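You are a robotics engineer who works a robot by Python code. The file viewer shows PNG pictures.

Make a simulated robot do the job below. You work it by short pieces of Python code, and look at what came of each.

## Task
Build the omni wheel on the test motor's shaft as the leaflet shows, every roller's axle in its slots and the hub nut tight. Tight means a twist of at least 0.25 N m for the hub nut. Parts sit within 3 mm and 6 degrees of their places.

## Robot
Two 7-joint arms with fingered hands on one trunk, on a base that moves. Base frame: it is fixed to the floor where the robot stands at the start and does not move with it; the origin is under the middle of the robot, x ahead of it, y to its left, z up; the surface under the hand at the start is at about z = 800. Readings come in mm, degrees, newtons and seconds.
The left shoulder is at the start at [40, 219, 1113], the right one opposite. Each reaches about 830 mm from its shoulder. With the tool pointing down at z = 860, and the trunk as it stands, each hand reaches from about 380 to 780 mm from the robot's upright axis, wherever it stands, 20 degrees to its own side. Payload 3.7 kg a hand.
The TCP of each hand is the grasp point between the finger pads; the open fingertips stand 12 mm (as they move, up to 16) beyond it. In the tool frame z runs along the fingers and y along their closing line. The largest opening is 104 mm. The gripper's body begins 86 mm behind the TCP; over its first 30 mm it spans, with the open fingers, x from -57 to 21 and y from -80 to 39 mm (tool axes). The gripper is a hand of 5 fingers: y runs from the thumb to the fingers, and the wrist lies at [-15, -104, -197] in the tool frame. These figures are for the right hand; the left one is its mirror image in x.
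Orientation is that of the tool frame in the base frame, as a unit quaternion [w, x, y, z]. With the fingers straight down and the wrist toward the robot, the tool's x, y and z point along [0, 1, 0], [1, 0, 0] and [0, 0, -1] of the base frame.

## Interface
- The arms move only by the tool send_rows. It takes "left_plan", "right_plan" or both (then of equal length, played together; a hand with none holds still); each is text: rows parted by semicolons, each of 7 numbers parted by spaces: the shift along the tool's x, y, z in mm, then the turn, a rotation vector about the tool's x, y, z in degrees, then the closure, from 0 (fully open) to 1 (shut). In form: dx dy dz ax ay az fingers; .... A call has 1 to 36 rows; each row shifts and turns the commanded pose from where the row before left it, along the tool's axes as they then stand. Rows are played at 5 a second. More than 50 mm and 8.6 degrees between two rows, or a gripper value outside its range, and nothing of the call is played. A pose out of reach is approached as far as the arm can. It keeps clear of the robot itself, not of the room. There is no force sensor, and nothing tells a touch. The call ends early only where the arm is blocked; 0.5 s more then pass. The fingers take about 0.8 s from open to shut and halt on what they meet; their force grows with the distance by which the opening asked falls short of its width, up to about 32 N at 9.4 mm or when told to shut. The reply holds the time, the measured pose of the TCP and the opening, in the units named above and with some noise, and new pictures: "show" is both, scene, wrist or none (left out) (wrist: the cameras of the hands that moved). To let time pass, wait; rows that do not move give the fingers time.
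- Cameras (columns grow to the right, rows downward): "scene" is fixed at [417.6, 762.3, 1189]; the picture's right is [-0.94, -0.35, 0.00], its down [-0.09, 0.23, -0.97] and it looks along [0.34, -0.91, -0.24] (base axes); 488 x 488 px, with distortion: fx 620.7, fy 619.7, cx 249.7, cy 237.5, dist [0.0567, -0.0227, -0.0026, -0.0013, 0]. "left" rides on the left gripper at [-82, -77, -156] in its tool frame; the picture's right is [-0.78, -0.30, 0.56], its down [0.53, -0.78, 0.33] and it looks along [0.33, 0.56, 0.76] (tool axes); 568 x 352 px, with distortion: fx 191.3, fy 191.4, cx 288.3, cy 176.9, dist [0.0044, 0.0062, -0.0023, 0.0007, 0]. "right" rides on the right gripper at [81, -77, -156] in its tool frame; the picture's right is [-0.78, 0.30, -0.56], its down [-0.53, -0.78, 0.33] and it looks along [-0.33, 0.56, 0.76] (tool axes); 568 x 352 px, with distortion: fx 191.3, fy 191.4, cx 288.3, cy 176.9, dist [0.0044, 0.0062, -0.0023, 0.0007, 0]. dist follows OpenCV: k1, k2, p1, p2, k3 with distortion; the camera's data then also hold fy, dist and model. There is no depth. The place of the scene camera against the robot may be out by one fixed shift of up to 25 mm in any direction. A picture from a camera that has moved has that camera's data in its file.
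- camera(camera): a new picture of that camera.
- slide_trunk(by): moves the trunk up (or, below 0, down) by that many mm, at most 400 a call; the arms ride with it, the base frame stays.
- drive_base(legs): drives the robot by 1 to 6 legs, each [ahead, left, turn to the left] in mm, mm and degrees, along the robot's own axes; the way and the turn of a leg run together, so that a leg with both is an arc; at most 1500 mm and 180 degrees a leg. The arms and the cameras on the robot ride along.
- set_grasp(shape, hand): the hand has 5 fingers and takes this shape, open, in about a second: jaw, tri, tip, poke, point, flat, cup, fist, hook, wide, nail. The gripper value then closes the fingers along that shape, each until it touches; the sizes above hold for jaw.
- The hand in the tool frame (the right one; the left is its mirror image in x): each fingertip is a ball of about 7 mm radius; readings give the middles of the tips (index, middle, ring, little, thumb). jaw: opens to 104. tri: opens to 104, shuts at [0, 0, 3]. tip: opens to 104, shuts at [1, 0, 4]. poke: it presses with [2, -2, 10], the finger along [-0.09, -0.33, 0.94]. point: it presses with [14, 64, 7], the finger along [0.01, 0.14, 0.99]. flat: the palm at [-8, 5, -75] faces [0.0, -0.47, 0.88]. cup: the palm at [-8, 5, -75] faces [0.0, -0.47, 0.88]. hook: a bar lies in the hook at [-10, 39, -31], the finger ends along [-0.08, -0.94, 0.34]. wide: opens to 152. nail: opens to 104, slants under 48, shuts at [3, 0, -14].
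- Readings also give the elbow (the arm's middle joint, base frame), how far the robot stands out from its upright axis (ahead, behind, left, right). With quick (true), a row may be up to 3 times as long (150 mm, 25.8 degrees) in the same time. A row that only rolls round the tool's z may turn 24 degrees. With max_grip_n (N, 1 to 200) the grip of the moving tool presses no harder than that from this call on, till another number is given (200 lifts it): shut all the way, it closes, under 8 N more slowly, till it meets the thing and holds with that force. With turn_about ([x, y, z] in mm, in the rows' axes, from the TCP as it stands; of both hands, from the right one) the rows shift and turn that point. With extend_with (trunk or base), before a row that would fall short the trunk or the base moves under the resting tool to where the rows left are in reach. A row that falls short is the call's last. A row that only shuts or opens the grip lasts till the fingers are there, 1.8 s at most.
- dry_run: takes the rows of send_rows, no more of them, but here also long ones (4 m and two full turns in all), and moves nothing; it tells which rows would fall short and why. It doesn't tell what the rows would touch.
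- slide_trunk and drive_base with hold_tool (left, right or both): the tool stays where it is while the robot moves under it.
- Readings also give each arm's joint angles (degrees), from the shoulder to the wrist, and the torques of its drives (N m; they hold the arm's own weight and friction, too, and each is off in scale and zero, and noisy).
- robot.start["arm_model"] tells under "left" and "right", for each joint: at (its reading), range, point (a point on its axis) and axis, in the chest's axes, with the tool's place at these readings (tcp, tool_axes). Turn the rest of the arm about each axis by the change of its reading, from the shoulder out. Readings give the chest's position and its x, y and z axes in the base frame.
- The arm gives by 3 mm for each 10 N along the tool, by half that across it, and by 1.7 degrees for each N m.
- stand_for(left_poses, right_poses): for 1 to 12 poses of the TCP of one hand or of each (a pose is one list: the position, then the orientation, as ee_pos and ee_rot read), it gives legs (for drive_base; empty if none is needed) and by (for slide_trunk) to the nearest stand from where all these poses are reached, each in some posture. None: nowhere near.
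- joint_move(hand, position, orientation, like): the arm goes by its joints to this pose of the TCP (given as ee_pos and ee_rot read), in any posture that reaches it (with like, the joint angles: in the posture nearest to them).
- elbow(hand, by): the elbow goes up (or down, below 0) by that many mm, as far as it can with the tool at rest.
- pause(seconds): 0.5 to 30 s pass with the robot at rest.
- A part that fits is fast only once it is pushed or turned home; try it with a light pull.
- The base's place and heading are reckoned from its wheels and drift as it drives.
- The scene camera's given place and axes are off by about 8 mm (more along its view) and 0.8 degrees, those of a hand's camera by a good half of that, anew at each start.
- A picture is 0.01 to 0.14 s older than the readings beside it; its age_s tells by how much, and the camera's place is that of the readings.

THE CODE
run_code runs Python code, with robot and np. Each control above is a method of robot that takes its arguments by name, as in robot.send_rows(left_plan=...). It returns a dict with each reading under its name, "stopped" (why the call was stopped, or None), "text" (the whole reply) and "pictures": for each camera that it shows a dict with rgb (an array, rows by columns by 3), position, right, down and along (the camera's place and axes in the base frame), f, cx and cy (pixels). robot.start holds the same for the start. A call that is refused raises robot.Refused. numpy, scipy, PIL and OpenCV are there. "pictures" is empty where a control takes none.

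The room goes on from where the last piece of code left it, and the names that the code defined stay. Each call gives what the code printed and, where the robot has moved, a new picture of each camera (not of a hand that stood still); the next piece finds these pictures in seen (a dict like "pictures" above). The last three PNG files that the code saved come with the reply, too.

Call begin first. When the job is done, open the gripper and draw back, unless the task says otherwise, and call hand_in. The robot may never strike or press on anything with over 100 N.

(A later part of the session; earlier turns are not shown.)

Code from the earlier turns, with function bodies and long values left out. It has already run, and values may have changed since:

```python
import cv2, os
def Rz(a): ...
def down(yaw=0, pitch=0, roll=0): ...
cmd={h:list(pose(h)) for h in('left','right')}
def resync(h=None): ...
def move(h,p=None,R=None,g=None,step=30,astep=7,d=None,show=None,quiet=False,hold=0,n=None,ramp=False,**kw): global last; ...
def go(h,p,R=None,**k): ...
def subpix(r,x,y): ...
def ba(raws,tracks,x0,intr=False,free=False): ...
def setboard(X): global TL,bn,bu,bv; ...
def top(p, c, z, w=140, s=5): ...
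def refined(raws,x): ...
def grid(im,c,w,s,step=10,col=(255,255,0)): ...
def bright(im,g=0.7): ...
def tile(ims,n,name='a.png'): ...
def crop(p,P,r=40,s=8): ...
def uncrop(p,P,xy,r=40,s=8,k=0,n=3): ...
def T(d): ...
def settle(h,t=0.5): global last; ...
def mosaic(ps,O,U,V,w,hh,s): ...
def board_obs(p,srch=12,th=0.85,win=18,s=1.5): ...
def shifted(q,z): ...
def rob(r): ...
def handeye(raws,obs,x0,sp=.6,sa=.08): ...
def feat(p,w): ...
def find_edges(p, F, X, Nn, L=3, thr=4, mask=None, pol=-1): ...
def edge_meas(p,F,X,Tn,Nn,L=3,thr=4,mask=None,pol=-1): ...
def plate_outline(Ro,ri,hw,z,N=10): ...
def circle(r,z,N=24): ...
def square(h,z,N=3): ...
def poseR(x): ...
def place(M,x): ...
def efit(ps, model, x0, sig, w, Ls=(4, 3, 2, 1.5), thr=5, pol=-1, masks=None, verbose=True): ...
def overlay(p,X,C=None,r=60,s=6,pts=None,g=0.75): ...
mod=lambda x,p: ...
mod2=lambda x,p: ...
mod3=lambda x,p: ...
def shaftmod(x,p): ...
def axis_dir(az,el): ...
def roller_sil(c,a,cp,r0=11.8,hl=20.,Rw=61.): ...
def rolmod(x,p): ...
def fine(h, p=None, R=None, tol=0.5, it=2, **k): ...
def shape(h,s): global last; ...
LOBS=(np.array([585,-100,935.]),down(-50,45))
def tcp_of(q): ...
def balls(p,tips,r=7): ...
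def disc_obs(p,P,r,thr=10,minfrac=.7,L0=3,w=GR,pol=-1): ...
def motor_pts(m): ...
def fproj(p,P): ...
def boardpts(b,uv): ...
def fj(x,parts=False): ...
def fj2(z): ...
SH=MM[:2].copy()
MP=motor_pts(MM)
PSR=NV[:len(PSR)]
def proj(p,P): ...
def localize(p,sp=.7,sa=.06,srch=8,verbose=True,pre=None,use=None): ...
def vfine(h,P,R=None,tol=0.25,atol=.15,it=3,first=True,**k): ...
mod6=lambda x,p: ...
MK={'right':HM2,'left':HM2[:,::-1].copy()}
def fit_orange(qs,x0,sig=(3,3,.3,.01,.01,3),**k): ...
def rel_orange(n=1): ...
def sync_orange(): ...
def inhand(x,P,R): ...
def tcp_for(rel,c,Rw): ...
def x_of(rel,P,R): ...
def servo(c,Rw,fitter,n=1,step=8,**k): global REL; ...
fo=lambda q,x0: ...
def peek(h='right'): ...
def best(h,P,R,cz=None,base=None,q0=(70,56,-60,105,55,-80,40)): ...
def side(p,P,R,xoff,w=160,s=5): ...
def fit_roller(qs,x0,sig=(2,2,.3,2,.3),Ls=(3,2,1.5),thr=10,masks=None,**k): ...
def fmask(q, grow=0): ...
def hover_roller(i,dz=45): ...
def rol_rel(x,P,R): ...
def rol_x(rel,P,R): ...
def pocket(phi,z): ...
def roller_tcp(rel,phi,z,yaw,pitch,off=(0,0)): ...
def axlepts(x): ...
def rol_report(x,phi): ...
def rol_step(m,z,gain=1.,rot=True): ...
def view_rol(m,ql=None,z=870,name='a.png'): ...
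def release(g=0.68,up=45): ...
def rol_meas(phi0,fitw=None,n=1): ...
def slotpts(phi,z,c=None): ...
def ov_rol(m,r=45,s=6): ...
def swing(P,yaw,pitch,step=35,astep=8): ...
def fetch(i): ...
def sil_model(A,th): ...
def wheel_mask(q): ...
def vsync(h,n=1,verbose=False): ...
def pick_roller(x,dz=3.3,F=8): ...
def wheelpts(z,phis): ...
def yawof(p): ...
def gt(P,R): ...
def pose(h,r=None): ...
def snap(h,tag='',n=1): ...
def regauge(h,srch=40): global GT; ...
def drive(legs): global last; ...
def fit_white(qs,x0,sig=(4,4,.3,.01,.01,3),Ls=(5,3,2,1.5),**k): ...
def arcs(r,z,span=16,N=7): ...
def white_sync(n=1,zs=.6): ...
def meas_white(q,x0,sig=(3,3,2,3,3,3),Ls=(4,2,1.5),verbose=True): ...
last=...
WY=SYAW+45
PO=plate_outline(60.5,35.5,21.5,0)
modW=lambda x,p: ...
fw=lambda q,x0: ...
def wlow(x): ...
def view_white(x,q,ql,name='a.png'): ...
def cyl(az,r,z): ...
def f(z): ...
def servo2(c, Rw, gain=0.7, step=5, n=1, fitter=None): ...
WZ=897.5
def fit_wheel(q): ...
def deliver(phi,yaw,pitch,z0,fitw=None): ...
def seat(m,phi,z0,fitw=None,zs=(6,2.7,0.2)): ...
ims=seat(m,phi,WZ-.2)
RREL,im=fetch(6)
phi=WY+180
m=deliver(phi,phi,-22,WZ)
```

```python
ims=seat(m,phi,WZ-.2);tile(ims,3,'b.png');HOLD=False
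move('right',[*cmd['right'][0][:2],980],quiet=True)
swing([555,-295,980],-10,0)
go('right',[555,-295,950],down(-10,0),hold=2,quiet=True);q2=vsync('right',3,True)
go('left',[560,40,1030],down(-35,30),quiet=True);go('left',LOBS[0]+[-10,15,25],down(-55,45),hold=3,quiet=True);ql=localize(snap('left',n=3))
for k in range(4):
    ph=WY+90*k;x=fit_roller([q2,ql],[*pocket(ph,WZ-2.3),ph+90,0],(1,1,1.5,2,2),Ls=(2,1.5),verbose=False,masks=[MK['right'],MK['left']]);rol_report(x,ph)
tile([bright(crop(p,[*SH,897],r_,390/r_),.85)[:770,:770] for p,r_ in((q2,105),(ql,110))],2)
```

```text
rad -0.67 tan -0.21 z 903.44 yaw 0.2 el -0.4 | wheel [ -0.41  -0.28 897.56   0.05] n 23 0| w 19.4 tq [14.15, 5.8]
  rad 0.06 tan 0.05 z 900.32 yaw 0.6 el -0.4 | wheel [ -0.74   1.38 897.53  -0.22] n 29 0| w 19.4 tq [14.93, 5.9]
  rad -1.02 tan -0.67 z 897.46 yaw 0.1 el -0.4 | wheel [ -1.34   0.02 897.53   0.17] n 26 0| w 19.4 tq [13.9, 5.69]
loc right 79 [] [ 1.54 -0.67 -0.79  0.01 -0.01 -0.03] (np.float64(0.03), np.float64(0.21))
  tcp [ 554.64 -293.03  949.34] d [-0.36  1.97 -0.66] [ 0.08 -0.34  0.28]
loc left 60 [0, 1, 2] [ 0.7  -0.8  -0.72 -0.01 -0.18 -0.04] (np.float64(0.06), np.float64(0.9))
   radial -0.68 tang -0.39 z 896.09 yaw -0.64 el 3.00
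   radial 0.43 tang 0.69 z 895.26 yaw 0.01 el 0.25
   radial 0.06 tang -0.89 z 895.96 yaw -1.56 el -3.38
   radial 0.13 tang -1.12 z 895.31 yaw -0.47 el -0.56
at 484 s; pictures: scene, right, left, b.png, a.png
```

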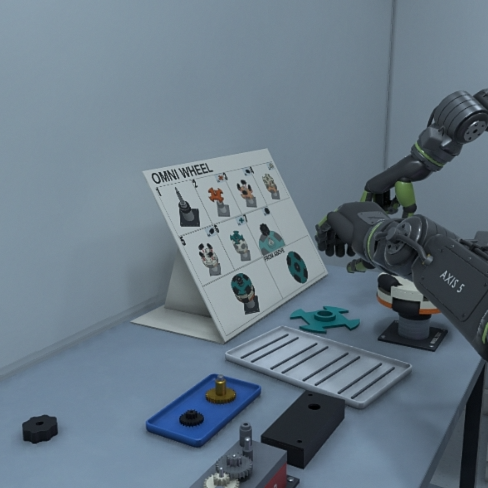

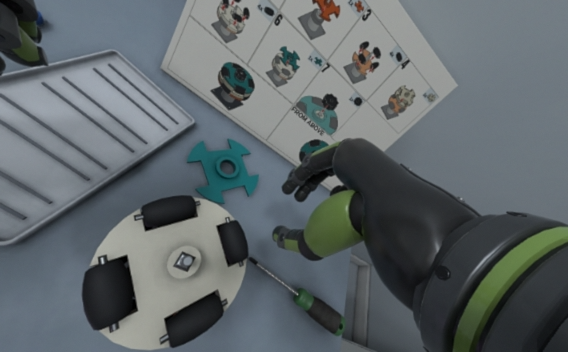

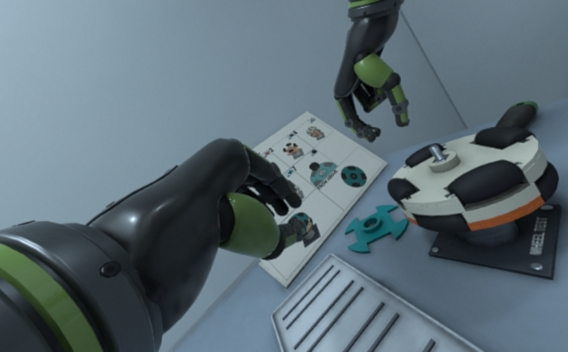

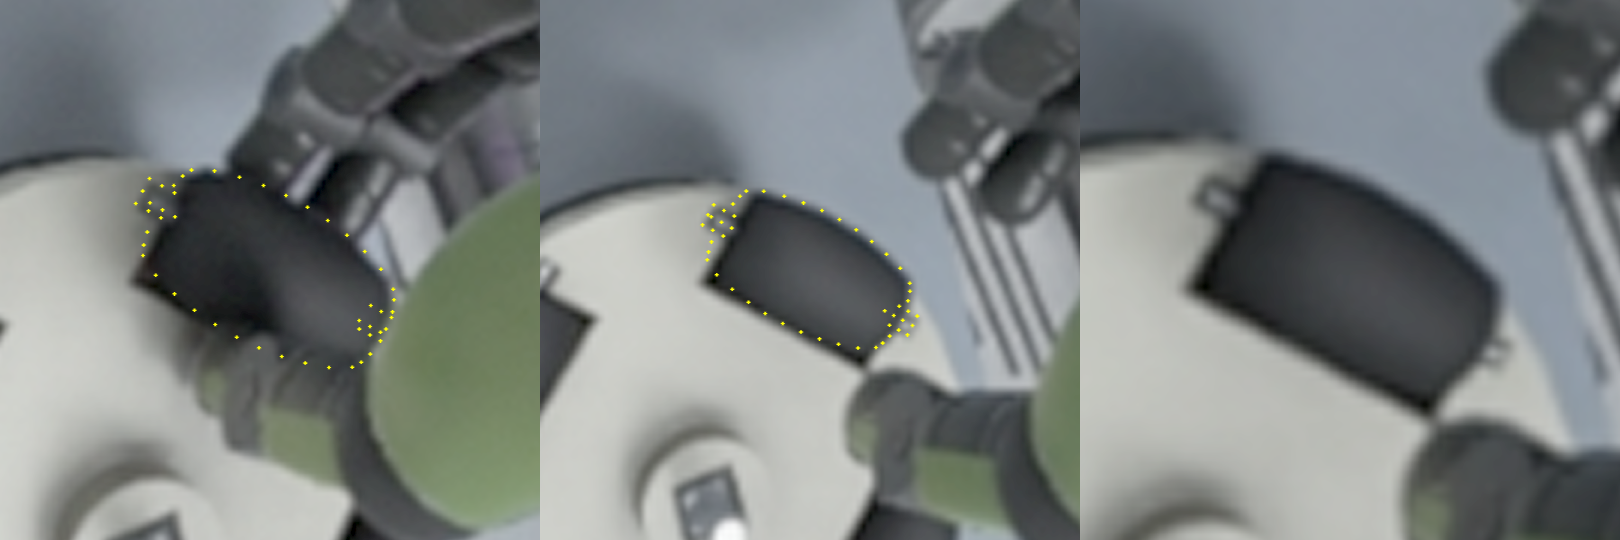

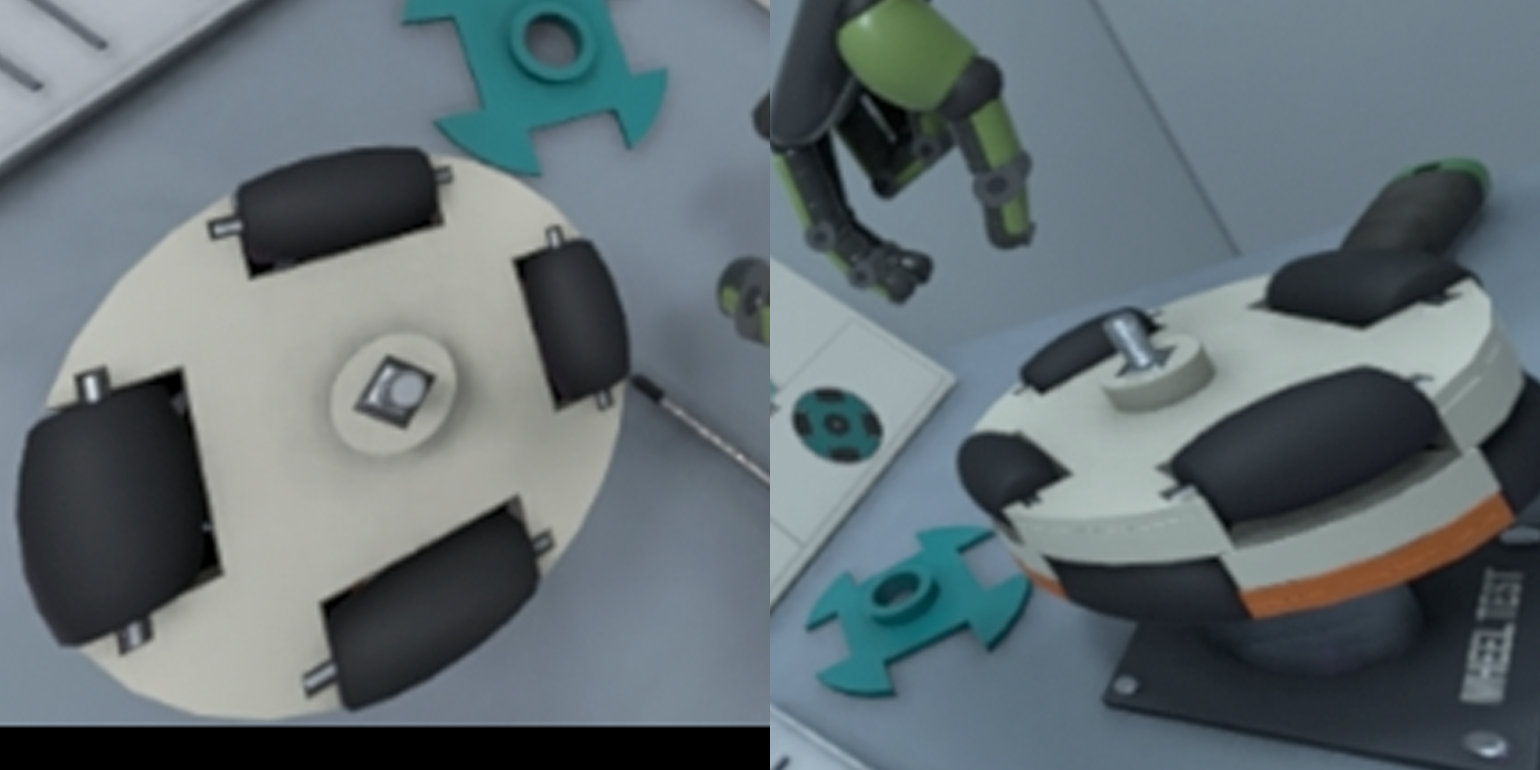

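```python
TO=plate_outline(60.5,35.5,21.5,0)
modT=lambda x,p:place(TO,x)
vs=[PSR[i] for i in(0,9,10,12,13,14,15,7)]
XT=efit(vs,sil_model(TO,3.5),[642,-243,804,0,0,37],[3,3,2,.01,.01,4],(-1,.5,.5),thr=10,Ls=(5,3,2,1.5))
xr1=efit(vs,mod3,[*XT[:2],812.5,0,0,0,19.5],[.1,.1,2,.01,.01,.01,1],(0,.5,.5),thr=3,Ls=(2,1.5))
xr2=efit(vs,mod3,[*XT[:2],812.5,0,0,0,13.5],[.1,.1,2,.01,.01,.01,1],(0,.5,.5),thr=6,Ls=(2,1.5),pol=1)
xtop=efit(vs,modT,XT,[.3,.3,2,.01,.01,1],(-.6,1,0),thr=4,Ls=(1.5,1.))
tile([overlay(p,np.vstack([modT(XT,p)[0],mod3(xr1,p)[0],mod3(xr2,p)[0]]),r=60,s=4.3) for p in (vs[0],vs[3],q2)],3,'b.png')
go('right',[520,-235,985],down(20,0),quiet=True)
shape('right','nail')
ims=[]
for g in(0.54,0.63,0.75):
    move('right',g=g,hold=4,quiet=True);qr=vsync('right');P,R=cmd['right'];ql=localize(snap('left',n=2),verbose=False);print(g,last['right_width'],last['right_fingertips'])
    ims.append(side(ql,P,R,4,w=110))
tile(ims,3)
```

```text
fit [ 645.1  -244.05  803.     -0.      0.     36.95] sd [0.04 0.02 0.09 0.01 0.01 0.05] n 779 med 0.23
fit [ 644.86 -244.17  811.92    0.      0.      0.     19.  ] sd [0.07 0.03 0.16 0.01 0.01 0.01 0.02] n 189 med 0.1
fit [ 644.86 -244.19  811.74   -0.     -0.     -0.     13.44] sd [0.06 0.03 0.16 0.01 0.01 0.01 0.02] n 192 med 0.08
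fit [ 645.02 -243.97  803.72   -0.      0.01   37.04] sd [0.04 0.02 0.1  0.01 0.01 0.05] n 757 med 0.25
nail 91.9 [[-0.3, 59.9, 2.2], [-8.7, -5.2, -42.8], [-25.4, -6.3, -54.8], [-35.6, -9.3, -61.9], [0.1, -58.8, 2.2]]
0.54 48.6 [[1.3, 31.2, -13.9], [-8.9, -3.9, -47.8], [-25.1, -7.4, -56.5], [-37.5, -8.6, -62.3], [0.6, -31.2, -14.2]]
0.63 39.0 [[2.0, 25.8, -14.2], [-8.9, -3.9, -47.8], [-24.7, -6.6, -55.1], [-36.4, -8.2, -62.1], [1.1, -26.7, -14.5]]
0.75 26.8 [[1.4, 20.4, -13.5], [-8.9, -3.9, -47.8], [-24.7, -6.6, -55.1], [-36.7, -7.9, -61.9], [2.3, -20.7, -15.1]]
at 493 s; pictures: scene, right, b.png, a.png
```

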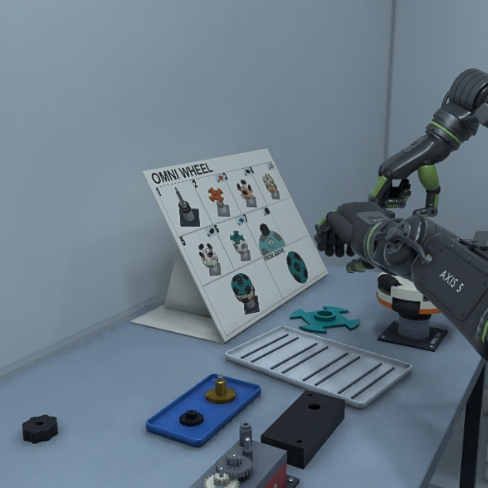

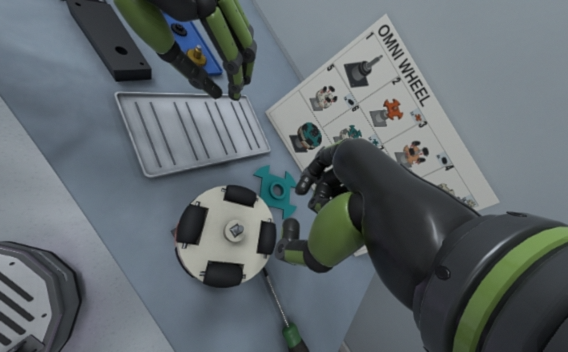

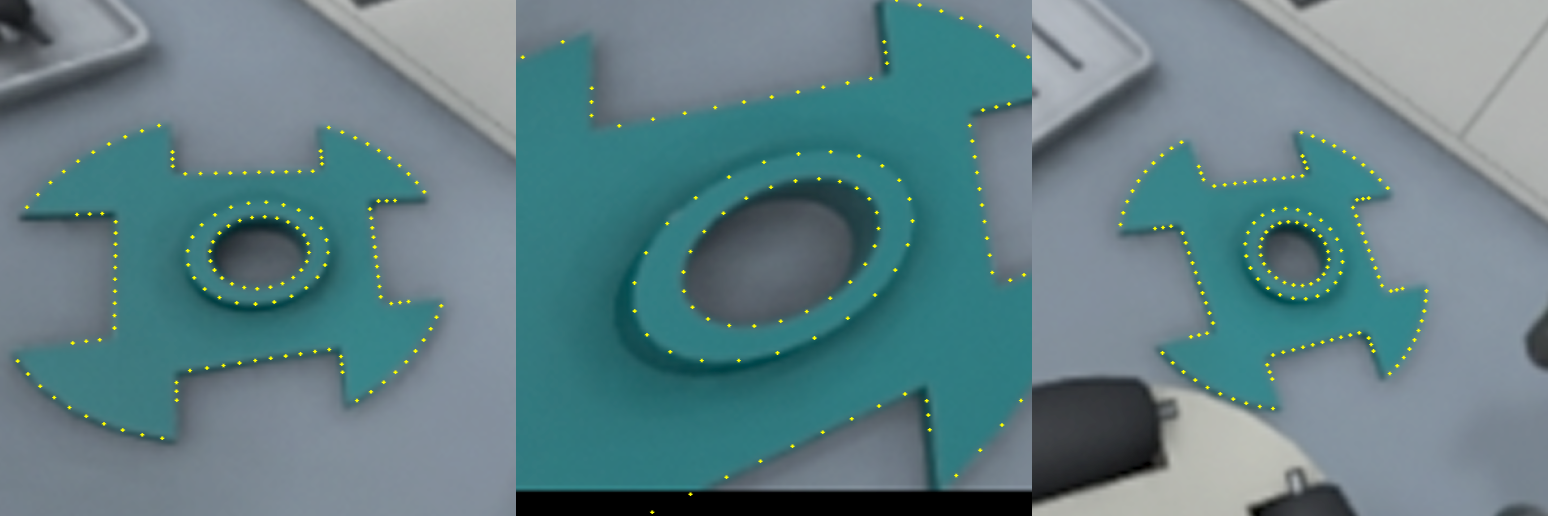

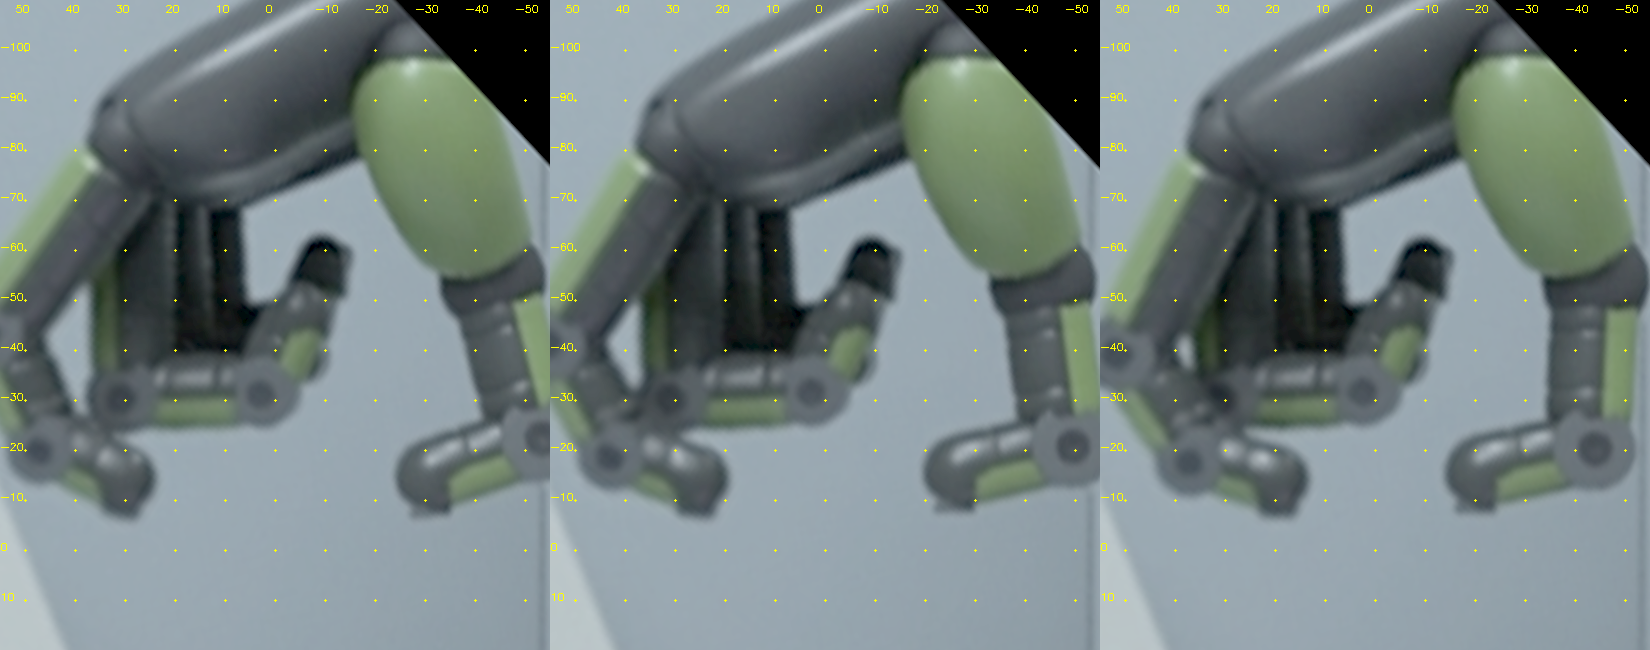

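```python
XT=np.r_[645.0,-244.1,803.7,0,0,37.0]
RING=[np.vstack([a,b]) for a,b in zip(circle(19,8.15,20),circle(13.45,8.15,16))];RING[2][20:]*=-1
def fit_teal(qs,x0,sig=(3,3,.3,.01,.01,3),Ls=(4,2,1.5),verbose=True):
    mk=[nmask(p) if p['h']=='right' else MK[p['h']] for p in qs]
    sm=sil_model(TO,3.7)
    return efit(qs,lambda x,p:(lambda X,T_,N_:(X+N_*x[6],T_,N_))(*sm(x,p)),np.r_[x0[:6],0],np.r_[sig,.3],(-1,.5,.5),thr=10,Ls=Ls,masks=mk,verbose=verbose)[:6]
def nmask(q):
    m=MK['right'].copy();P,R=tcp_of(q);tp=np.array(last['right_fingertips'])
    t=tp[0];segs=[(t,t+[0,17,-4],8.5),(t+[0,17,-4],t+[0,28,-26],9),(t+[0,28,-26],np.array([5,30,-82]),10),(np.array([-9,30,-31]),np.array([-9,0,-32]),9),(np.array([-9,30,-31]),np.array([-9,25,-80]),9),(np.array([-9,0,-32]),tp[1],9)]
    t=tp[4];segs+=[(t,t+[0,-24,-7],9),(t+[0,-24,-7],np.array([2,-45,-55]),11),(np.array([2,-45,-55]),np.array([5,-30,-90]),17)]
    for a,b,r in segs:
        for f_ in np.linspace(0,1,8): cv2.fillPoly(m,[np.round(proj(q,balls(q,[P+R@(a+(b-a)*f_)],r))).astype(np.int32)],0)
    return m
resync('left')
go('left',[690,-10,950],down(-65,35),quiet=True)
move('right',g=0.535,quiet=True)
go('right',[XT[0],XT[1],960],down(-8),quiet=True)
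go('right',[XT[0],XT[1],850],down(-8),step=20,hold=2,quiet=True);q=vsync('right',2,True)
x=fit_teal([q],XT);ql=localize(snap('left',n=2))
tile([overlay(q,modT(x,q)[0],r=75,s=5),bright(crop(ql,[590,-235,870],107,3.5))[:750,:749].repeat(1,0)[:,:749] if False else overlay(ql,modT(x,ql)[0],C=[590,-235,870],r=125,s=3)],2)
```

```text
loc right 61 [] [ 0.59 -1.46  0.2   0.03 -0.   -0.1 ] (np.float64(0.03), np.float64(0.0))
  tcp [ 645.46 -244.23  849.36] d [ 0.46 -0.13 -0.64] [0.08 0.01 0.19]
fit [ 644.82 -244.4   804.44    0.      0.     36.92   -0.53] sd [0.07 0.09 0.19 0.01 0.01 0.09 0.04] n 84 med 0.13
loc left 85 [0] [ 1.29 -0.42 -0.09 -0.08 -0.04 -0.04] (np.float64(0.04), np.float64(0.01))
at 499 s; pictures: scene, right, left, a.png
```

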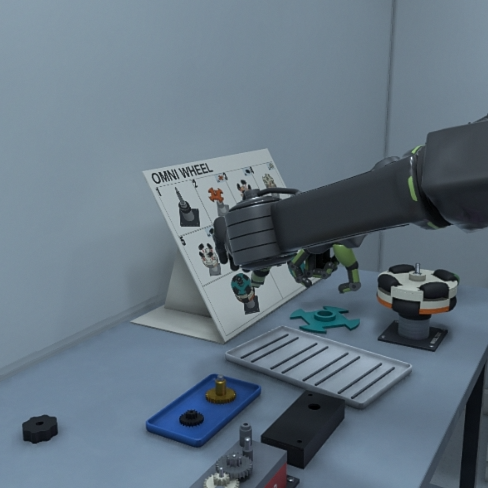

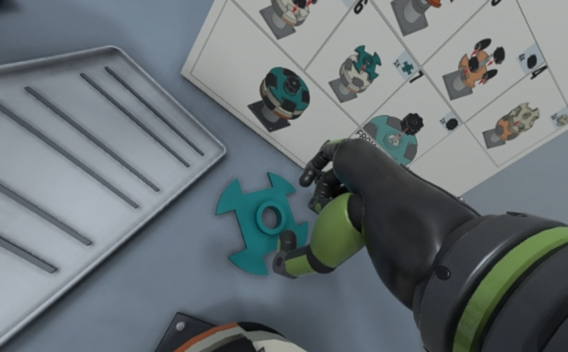

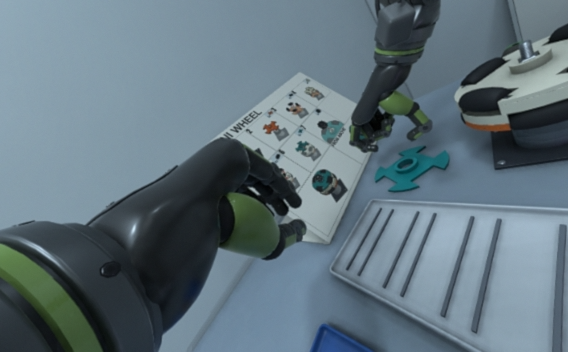

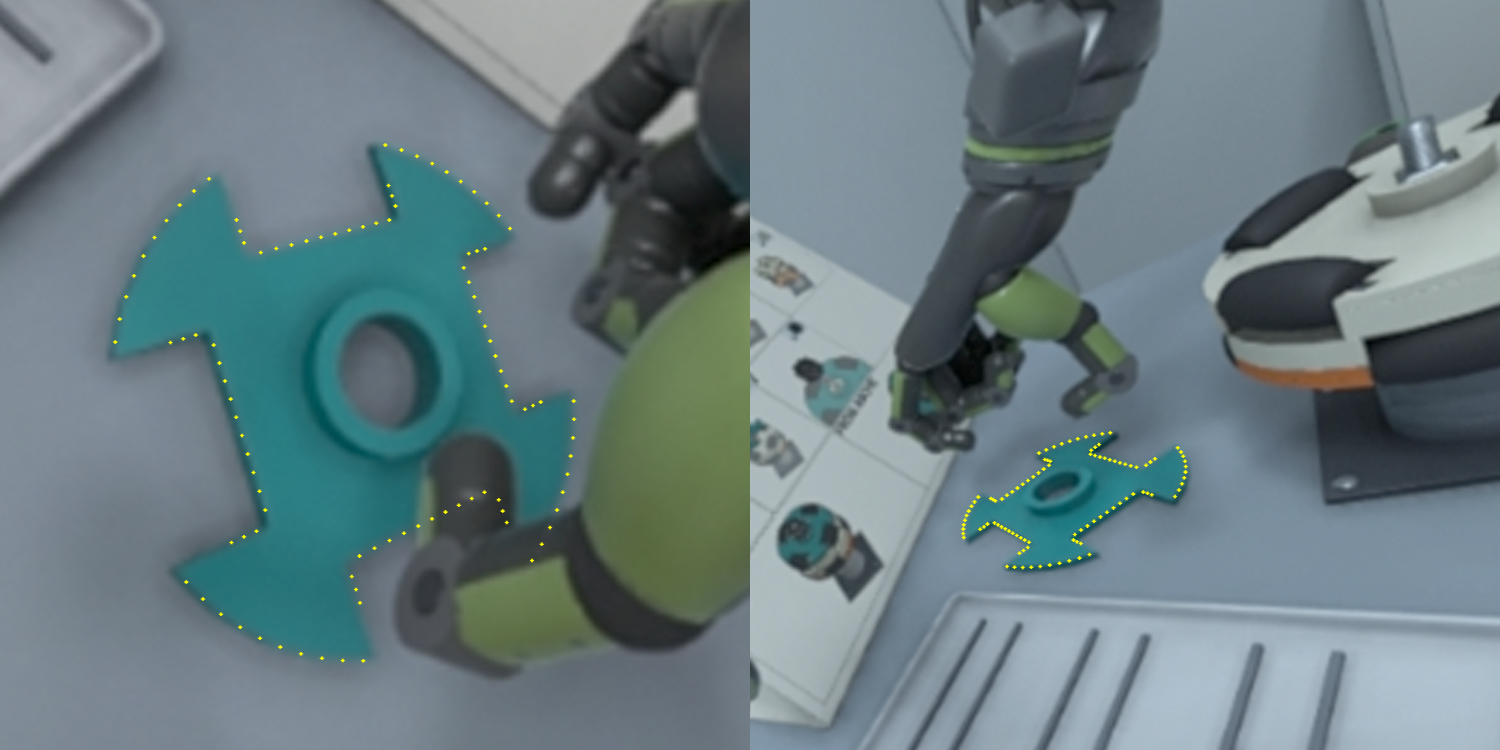

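```python
XT[:2]=x[:2];Rg=down(-8);Tg=np.r_[XT[:2],0]-Rg@[1.6,-.3,0]
move('right',[*Tg[:2],815],Rg,step=12,hold=1,quiet=True);vsync('right',1,True);e=cmd['right'][0]-Tg
move('right',[*(Tg+e*.3)[:2],803],Rg,step=6,hold=2,quiet=True);q=vsync('right',1,True);e=cmd['right'][0]-Tg
move('right',[*(Tg+e*.3)[:2],799.5],Rg,hold=2,quiet=True);q=vsync('right',1,True);print(last['right_joint torques'])
for i in range(4):
    move('right',d=[0,0,-1.3],hold=1,quiet=True);P,q=peek();print(cmd['right'][0][2],P-Tg,last['right_joint torques'],last['right_fingertips'][0:5:4])
    if P[2]-cmd['right'][0][2]>1.2: break
x=fit_teal([q],XT);ql=localize(snap('left',n=3))
tile([overlay(q,modT(x,q)[0],r=75,s=5),bright(crop(ql,[*XT[:2],815],37.5,10))],2)
```

```text
loc right 53 [0] [ 1.2  -0.9  -0.76 -0.   -0.08 -0.12] (np.float64(0.05), np.float64(0.01))
  tcp [ 644.08 -246.62  815.34] d [-0.81 -0.6   0.34] [0.09 0.05 0.21]
loc right 49 [] [ 0.97 -1.73 -0.52 -0.01 -0.01  0.03] (np.float64(0.06), np.float64(0.07))
  tcp [ 645.94 -246.28  802.84] d [ 1.29 -0.08 -0.16] [ 0.12  0.04 -0.33]
loc right 49 [] [ 0.41 -0.89  0.34 -0.01  0.09 -0.04] (np.float64(0.04), np.float64(0.06))
  tcp [ 645.09 -245.21  798.89] d [-0.12  0.89 -0.61] [-0.28 -0.09  0.21]
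[18.57, 0.76, 5.18, -1.06, -0.42, 0.32, 0.26]
797.5898780175721 [  0.1    0.73 798.81] [17.51, 0.68, 5.12, -1.23, -0.2, 0.33, 0.15] [[0.7, 31.0, -14.3], [1.0, -31.8, -13.5]]
fit [ 645.   -244.42  804.29    0.     -0.     37.     -0.56] sd [0.1  0.09 0.21 0.01 0.01 0.11 0.05] n 49 med 0.16
loc left 91 [0] [ 1.27 -0.49 -0.11 -0.08 -0.04 -0.03] (np.float64(0.04), np.float64(0.01))
at 503 s; pictures: scene, right, a.png
```

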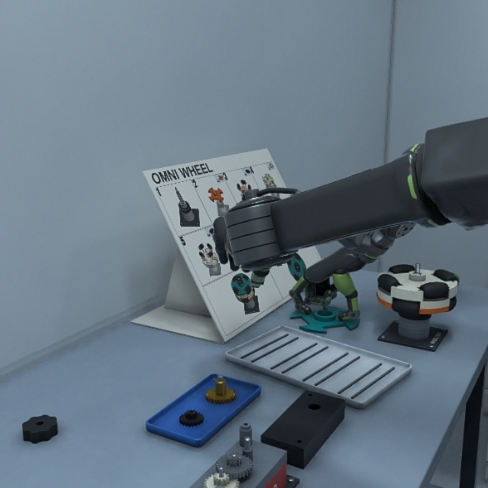

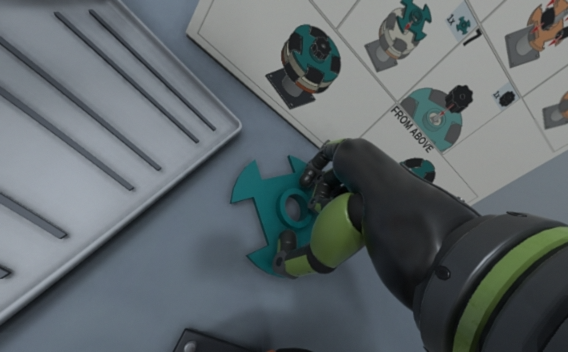

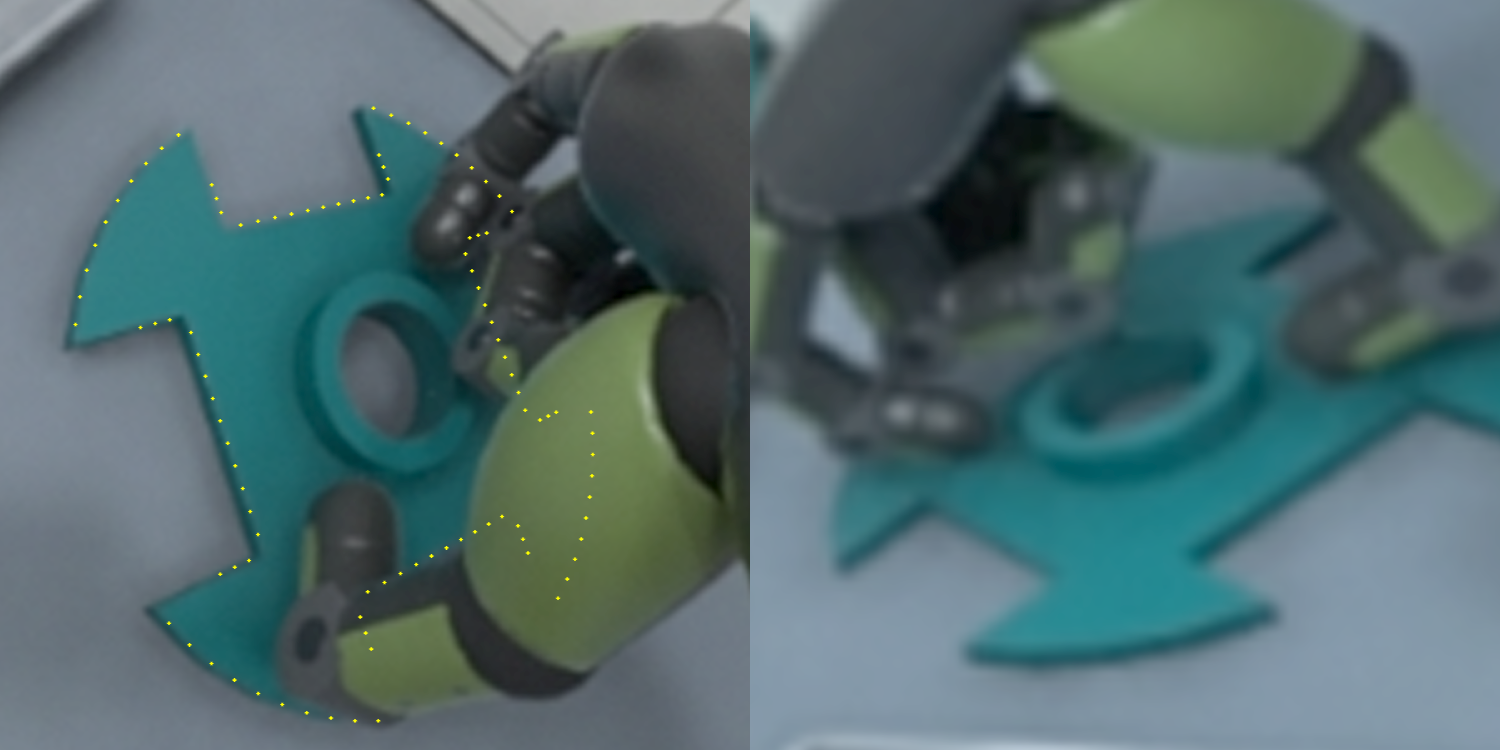

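```python
for i in range(4):
    move('right',d=[0,0,-1.1],hold=1,quiet=True);P,q=peek();print(cmd['right'][0][2],P-Tg,last['right_joint torques'],last['right_fingertips'][0:5:4])
    if P[2]-cmd['right'][0][2]>1.8 and last['right_joint torques'][0]<16.6: break
ql=localize(snap('left',n=3))
tile([bright(crop(q,[*XT[:2],810],47,8))[:750,:750],bright(crop(ql,[*XT[:2],815],37.5,10))],2)
```

```text
796.4898780175721 [  0.05   0.7  798.67] [16.3, -0.31, 4.5, -1.41, -0.08, 0.24, 0.12] [[0.7, 31.0, -14.3], [1.0, -31.8, -13.5]]
loc left 91 [0] [ 1.51 -0.54 -0.32 -0.05 -0.05 -0.04] (np.float64(0.04), np.float64(0.01))
at 503 s; pictures: scene, a.png
```

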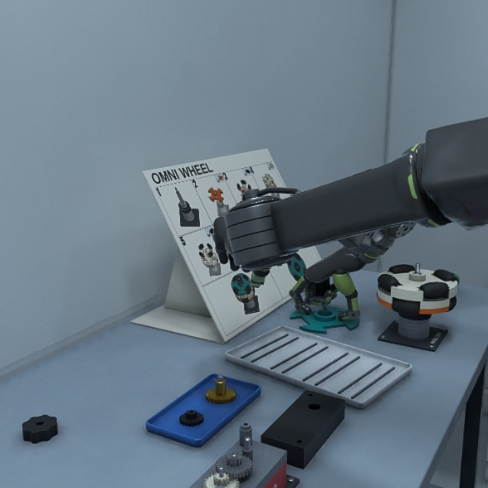

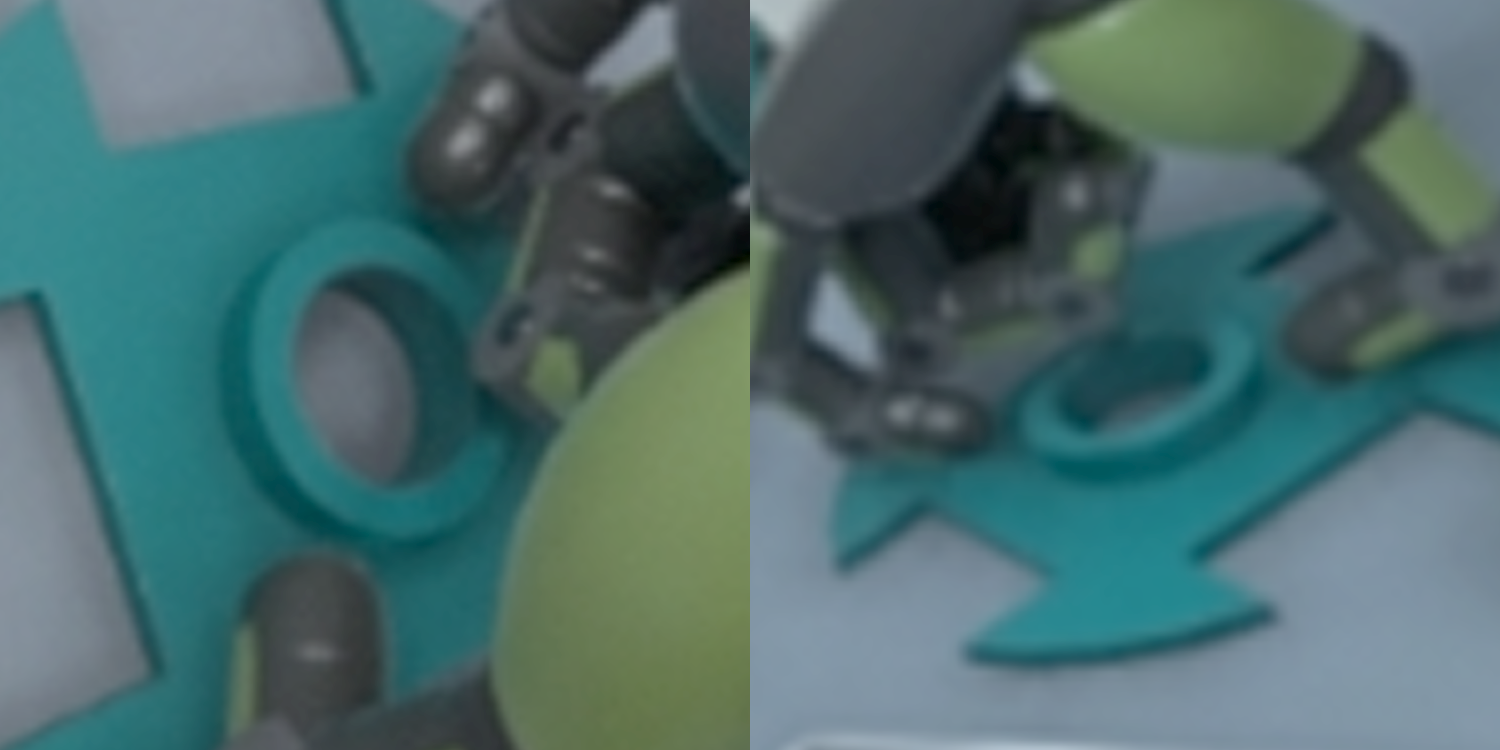

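```python
move('right',d=[0,0,.8],hold=1,quiet=True)
move('right',g=1.0,hold=6,max_grip_n=5);print(last['right_fingertips'])
qa=vsync('right') if False else peek()[1]
move('right',d=[0,0,12],step=4,hold=2)
for i in range(3):
    q=vsync('right',2);x=fit_teal([q],XT+[0,0,10,0,0,0] if i==0 else x,(3,3,4,5,5,4),Ls=(5,3,2,1.5));REL=inhand(x,*cmd['right']);print(REL[0],last['right_width'],last['right_fingertips'][0:5:4])
    if i<2: last=robot.pause(seconds=3)
ql=localize(snap('left',n=3))
tile([overlay(q,modT(x,q)[0],r=75,s=5),overlay(ql,modT(x,ql)[0],C=[*XT[:2],820],r=50,s=7.5)],2)
```

```text
right pos [ 644.2  -245.46  798.4 ] err [-0.89 -0.25  1.11] [-0.05 -0.05 -0.16] w 33.6 q [92.5, 33.4, -119.4, 72.3, 62.7, -42.0, 67.2] t 505.7  
[[2.3, 23.0, -13.8], [-9.4, -4.1, -52.6], [-25.2, -6.8, -59.2], [-36.0, -7.1, -67.1], [1.4, -26.1, -14.8]]
right pos [ 644.1  -245.16  810.1 ] err [-0.99  0.05  0.81] [ 0.03  0.02 -0.16] w 32.4 q [93.7, 34.2, -118.9, 73.5, 63.6, -43.3, 66.4] t 507.2  
fit [ 643.25 -244.01  815.93    0.78   -0.45   36.98   -0.44] sd [0.08 0.1  0.33 0.58 0.3  0.15 0.05] n 55 med 0.13
[ 1.59 -0.8  -5.67] 32.4 [[2.3, 23.0, -13.8], [1.4, -25.0, -14.3]]
fit [ 643.37 -244.04  816.08    0.5    -0.36   36.83   -0.39] sd [0.08 0.1  0.25 0.51 0.24 0.14 0.05] n 56 med 0.12
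[ 1.44 -0.64 -5.85] 32.3 [[2.3, 23.0, -13.8], [1.4, -25.0, -14.3]]
fit [ 643.9  -243.42  815.1     2.82   -0.48   35.1    -0.49] sd [0.11 0.11 0.3  0.51 0.29 0.15 0.06] n 56 med 0.12
[ 2.12 -0.19 -4.88] 32.5 [[2.3, 23.0, -13.8], [2.8, -24.8, -15.3]]
loc left 89 [0] [ 1.27 -0.45 -0.15 -0.08 -0.05 -0.03] (np.float64(0.04), np.float64(0.01))
at 513 s; pictures: scene, right, a.png
```

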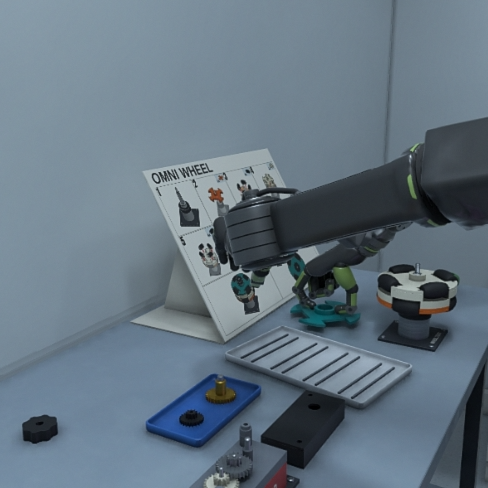

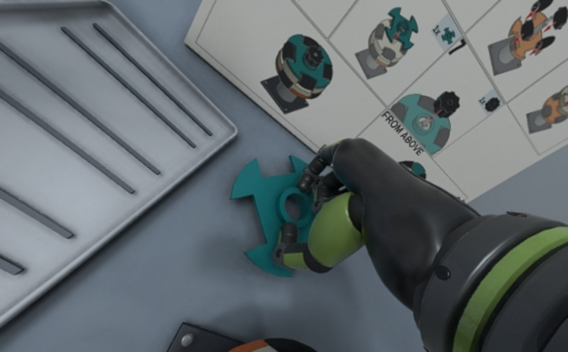

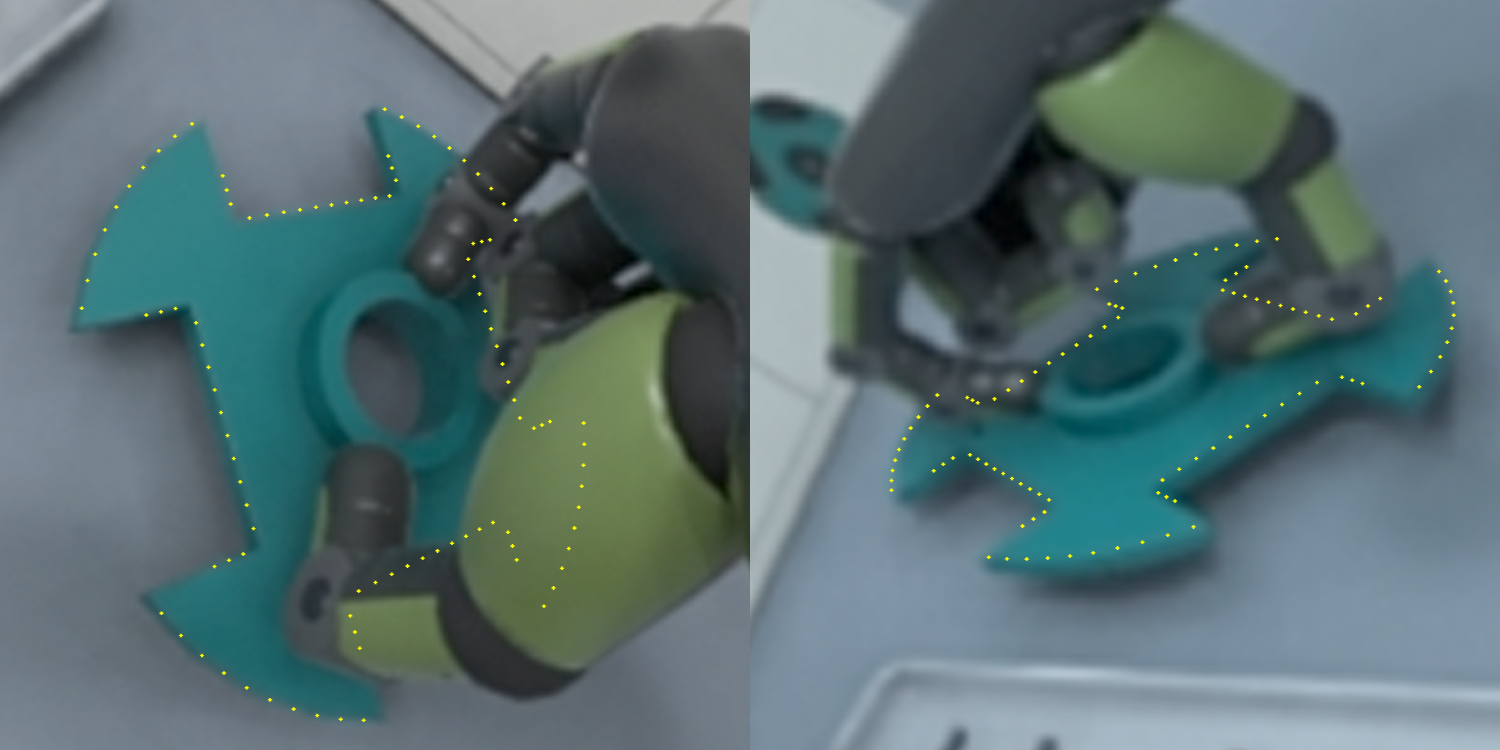

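```python
for i in range(4):
    last=robot.pause(seconds=3)
    q=vsync('right',2);x=fit_teal([q],x,(3,3,4,5,5,4),Ls=(5,3,2,1.5));REL=inhand(x,*cmd['right']);print(REL[0],last['right_width'],last['right_fingertips'][0:5:4])
ql=localize(snap('left',n=3))
tile([overlay(q,modT(x,q)[0],r=75,s=5),overlay(ql,modT(x,ql)[0],C=[*XT[:2],820],r=50,s=7.5)],2)
```

```text
fit [ 644.15 -244.    816.45   -0.35    0.73   35.58   -0.37] sd [0.09 0.11 0.37 0.62 0.31 0.17 0.06] n 54 med 0.15
[ 1.66 -0.25 -6.55] 32.8 [[2.3, 23.0, -13.8], [2.8, -24.8, -15.3]]
fit [ 643.89 -243.87  816.23    0.38    0.55   35.77   -0.43] sd [0.09 0.1  0.33 0.53 0.31 0.15 0.06] n 55 med 0.12
[ 1.7  -0.18 -6.03] 32.8 [[2.3, 23.0, -13.8], [2.8, -24.8, -15.3]]
fit [ 643.79 -243.75  815.82    1.19   -0.08   35.8    -0.49] sd [0.09 0.11 0.34 0.58 0.33 0.16 0.06] n 56 med 0.14
[ 1.76 -0.25 -5.59] 32.8 [[2.3, 23.0, -13.8], [2.8, -24.8, -15.3]]
fit [ 643.66 -244.21  816.      0.26   -0.26   37.1    -0.39] sd [0.09 0.11 0.26 0.51 0.26 0.15 0.06] n 56 med 0.11
[ 1.31 -0.33 -5.77] 32.4 [[2.3, 23.0, -13.8], [1.1, -24.6, -13.5]]
loc left 89 [0] [ 1.31 -0.44 -0.17 -0.07 -0.04 -0.03] (np.float64(0.04), np.float64(0.01))
at 525 s; pictures: scene, a.png
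```

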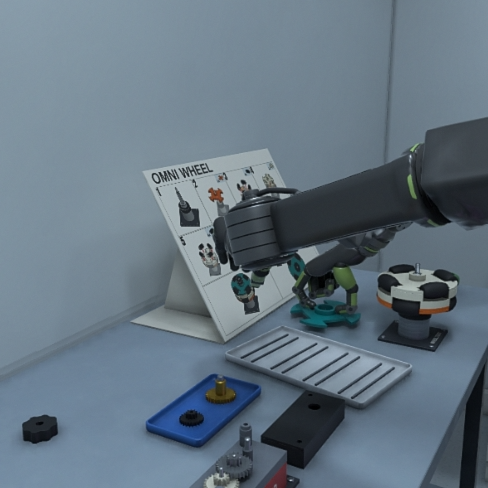

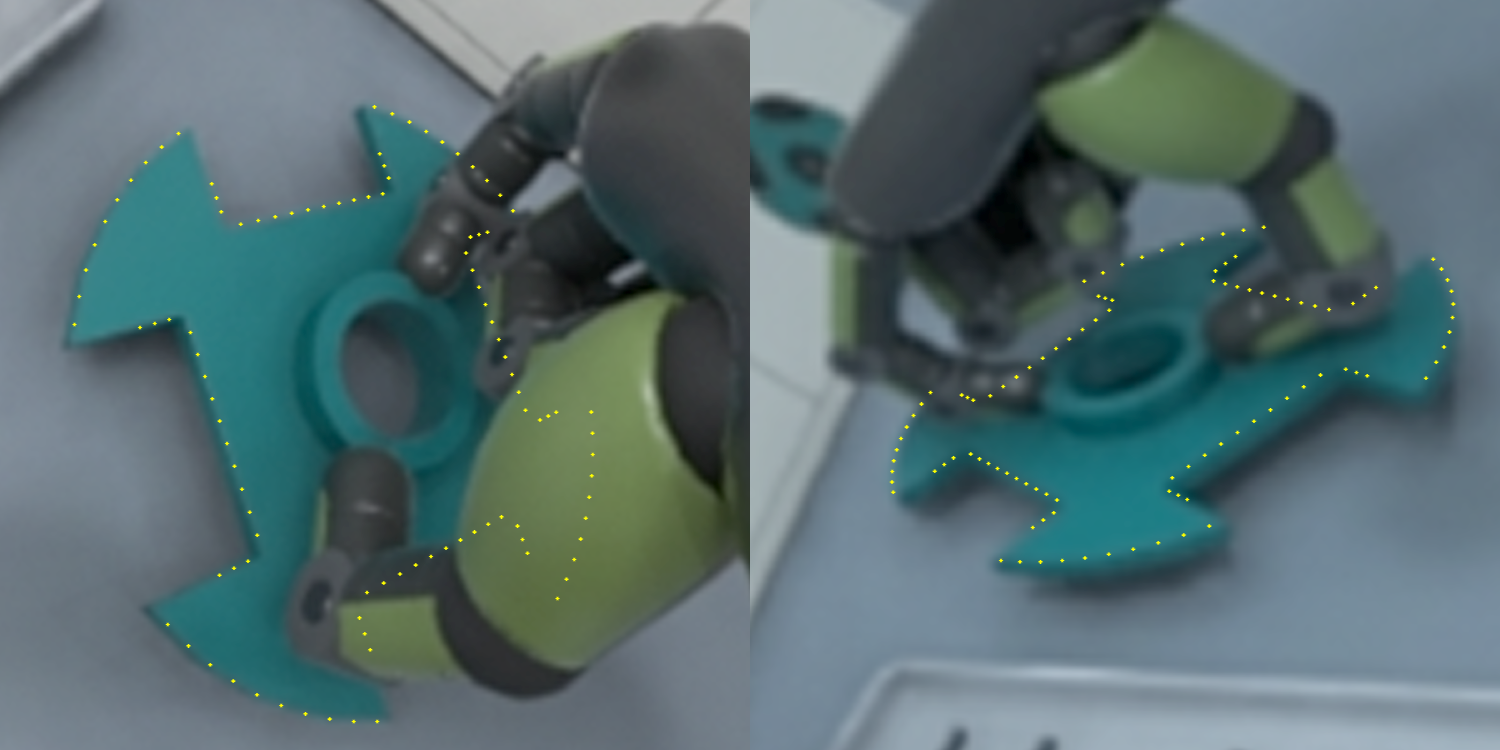

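```python
REL=(np.array([1.5,-.3,-5.8]),REL[1])
move('right',d=[0,0,135],step=8,quiet=True)
Pt,Rt=tcp_for(REL,[*SH,945],Rz(WY));go('right',Pt,Rt,step=12,astep=3,hold=1,quiet=True)
go('left',LOBS[0]+[-10,25,15],down(-53,47),hold=2,quiet=True)
def meas_teal(show=True,name='a.png',sig=(2,2,1,3,3,3),left=True):
    global REL
    q=vsync('right',2);x0=x_of(REL,*cmd['right']);ql=localize(snap('left',n=2),verbose=False,use=[0,2]) if left else None
    x=fit_teal([q],x0,sig,Ls=(4,2,1.5),verbose=False);print('R  ',x[:2]-SH,x[2:],efit.ms[0][2].sum(),q['nl'])
    if left:
        x=fit_teal([q,ql],x,sig,Ls=(2,1.5),verbose=False);print('R+L',x[:2]-SH,x[2:],[m[2].sum() for m in efit.ms])
    REL=inhand(x,*cmd['right']);print('rel',REL[0],last['right_width'],last['right_joint torques'][0:3:2])
    if show: tile([overlay(q,np.vstack([modT(x,q)[0],place(RING,x)[0]]),r=75,s=5)]+([overlay(ql,np.vstack([modT(x,ql)[0],place(RING,x)[0],MP[5]]),C=x[:3]-[0,0,10],r=107.15,s=3.5)] if left else []),2,name)
    return x
x=meas_teal()
```

```text
R   [-0.01  3.06] [941.55   0.86  -7.54  27.14] 54 87
R+L [0.09 2.68] [940.95   0.23  -8.3   27.44] [np.int64(54), np.int64(48)]
rel [ 3.5 -0.  -2.5] 31.4 [13.62, 6.3]
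at 534 s; pictures: scene, right, left, a.png
```

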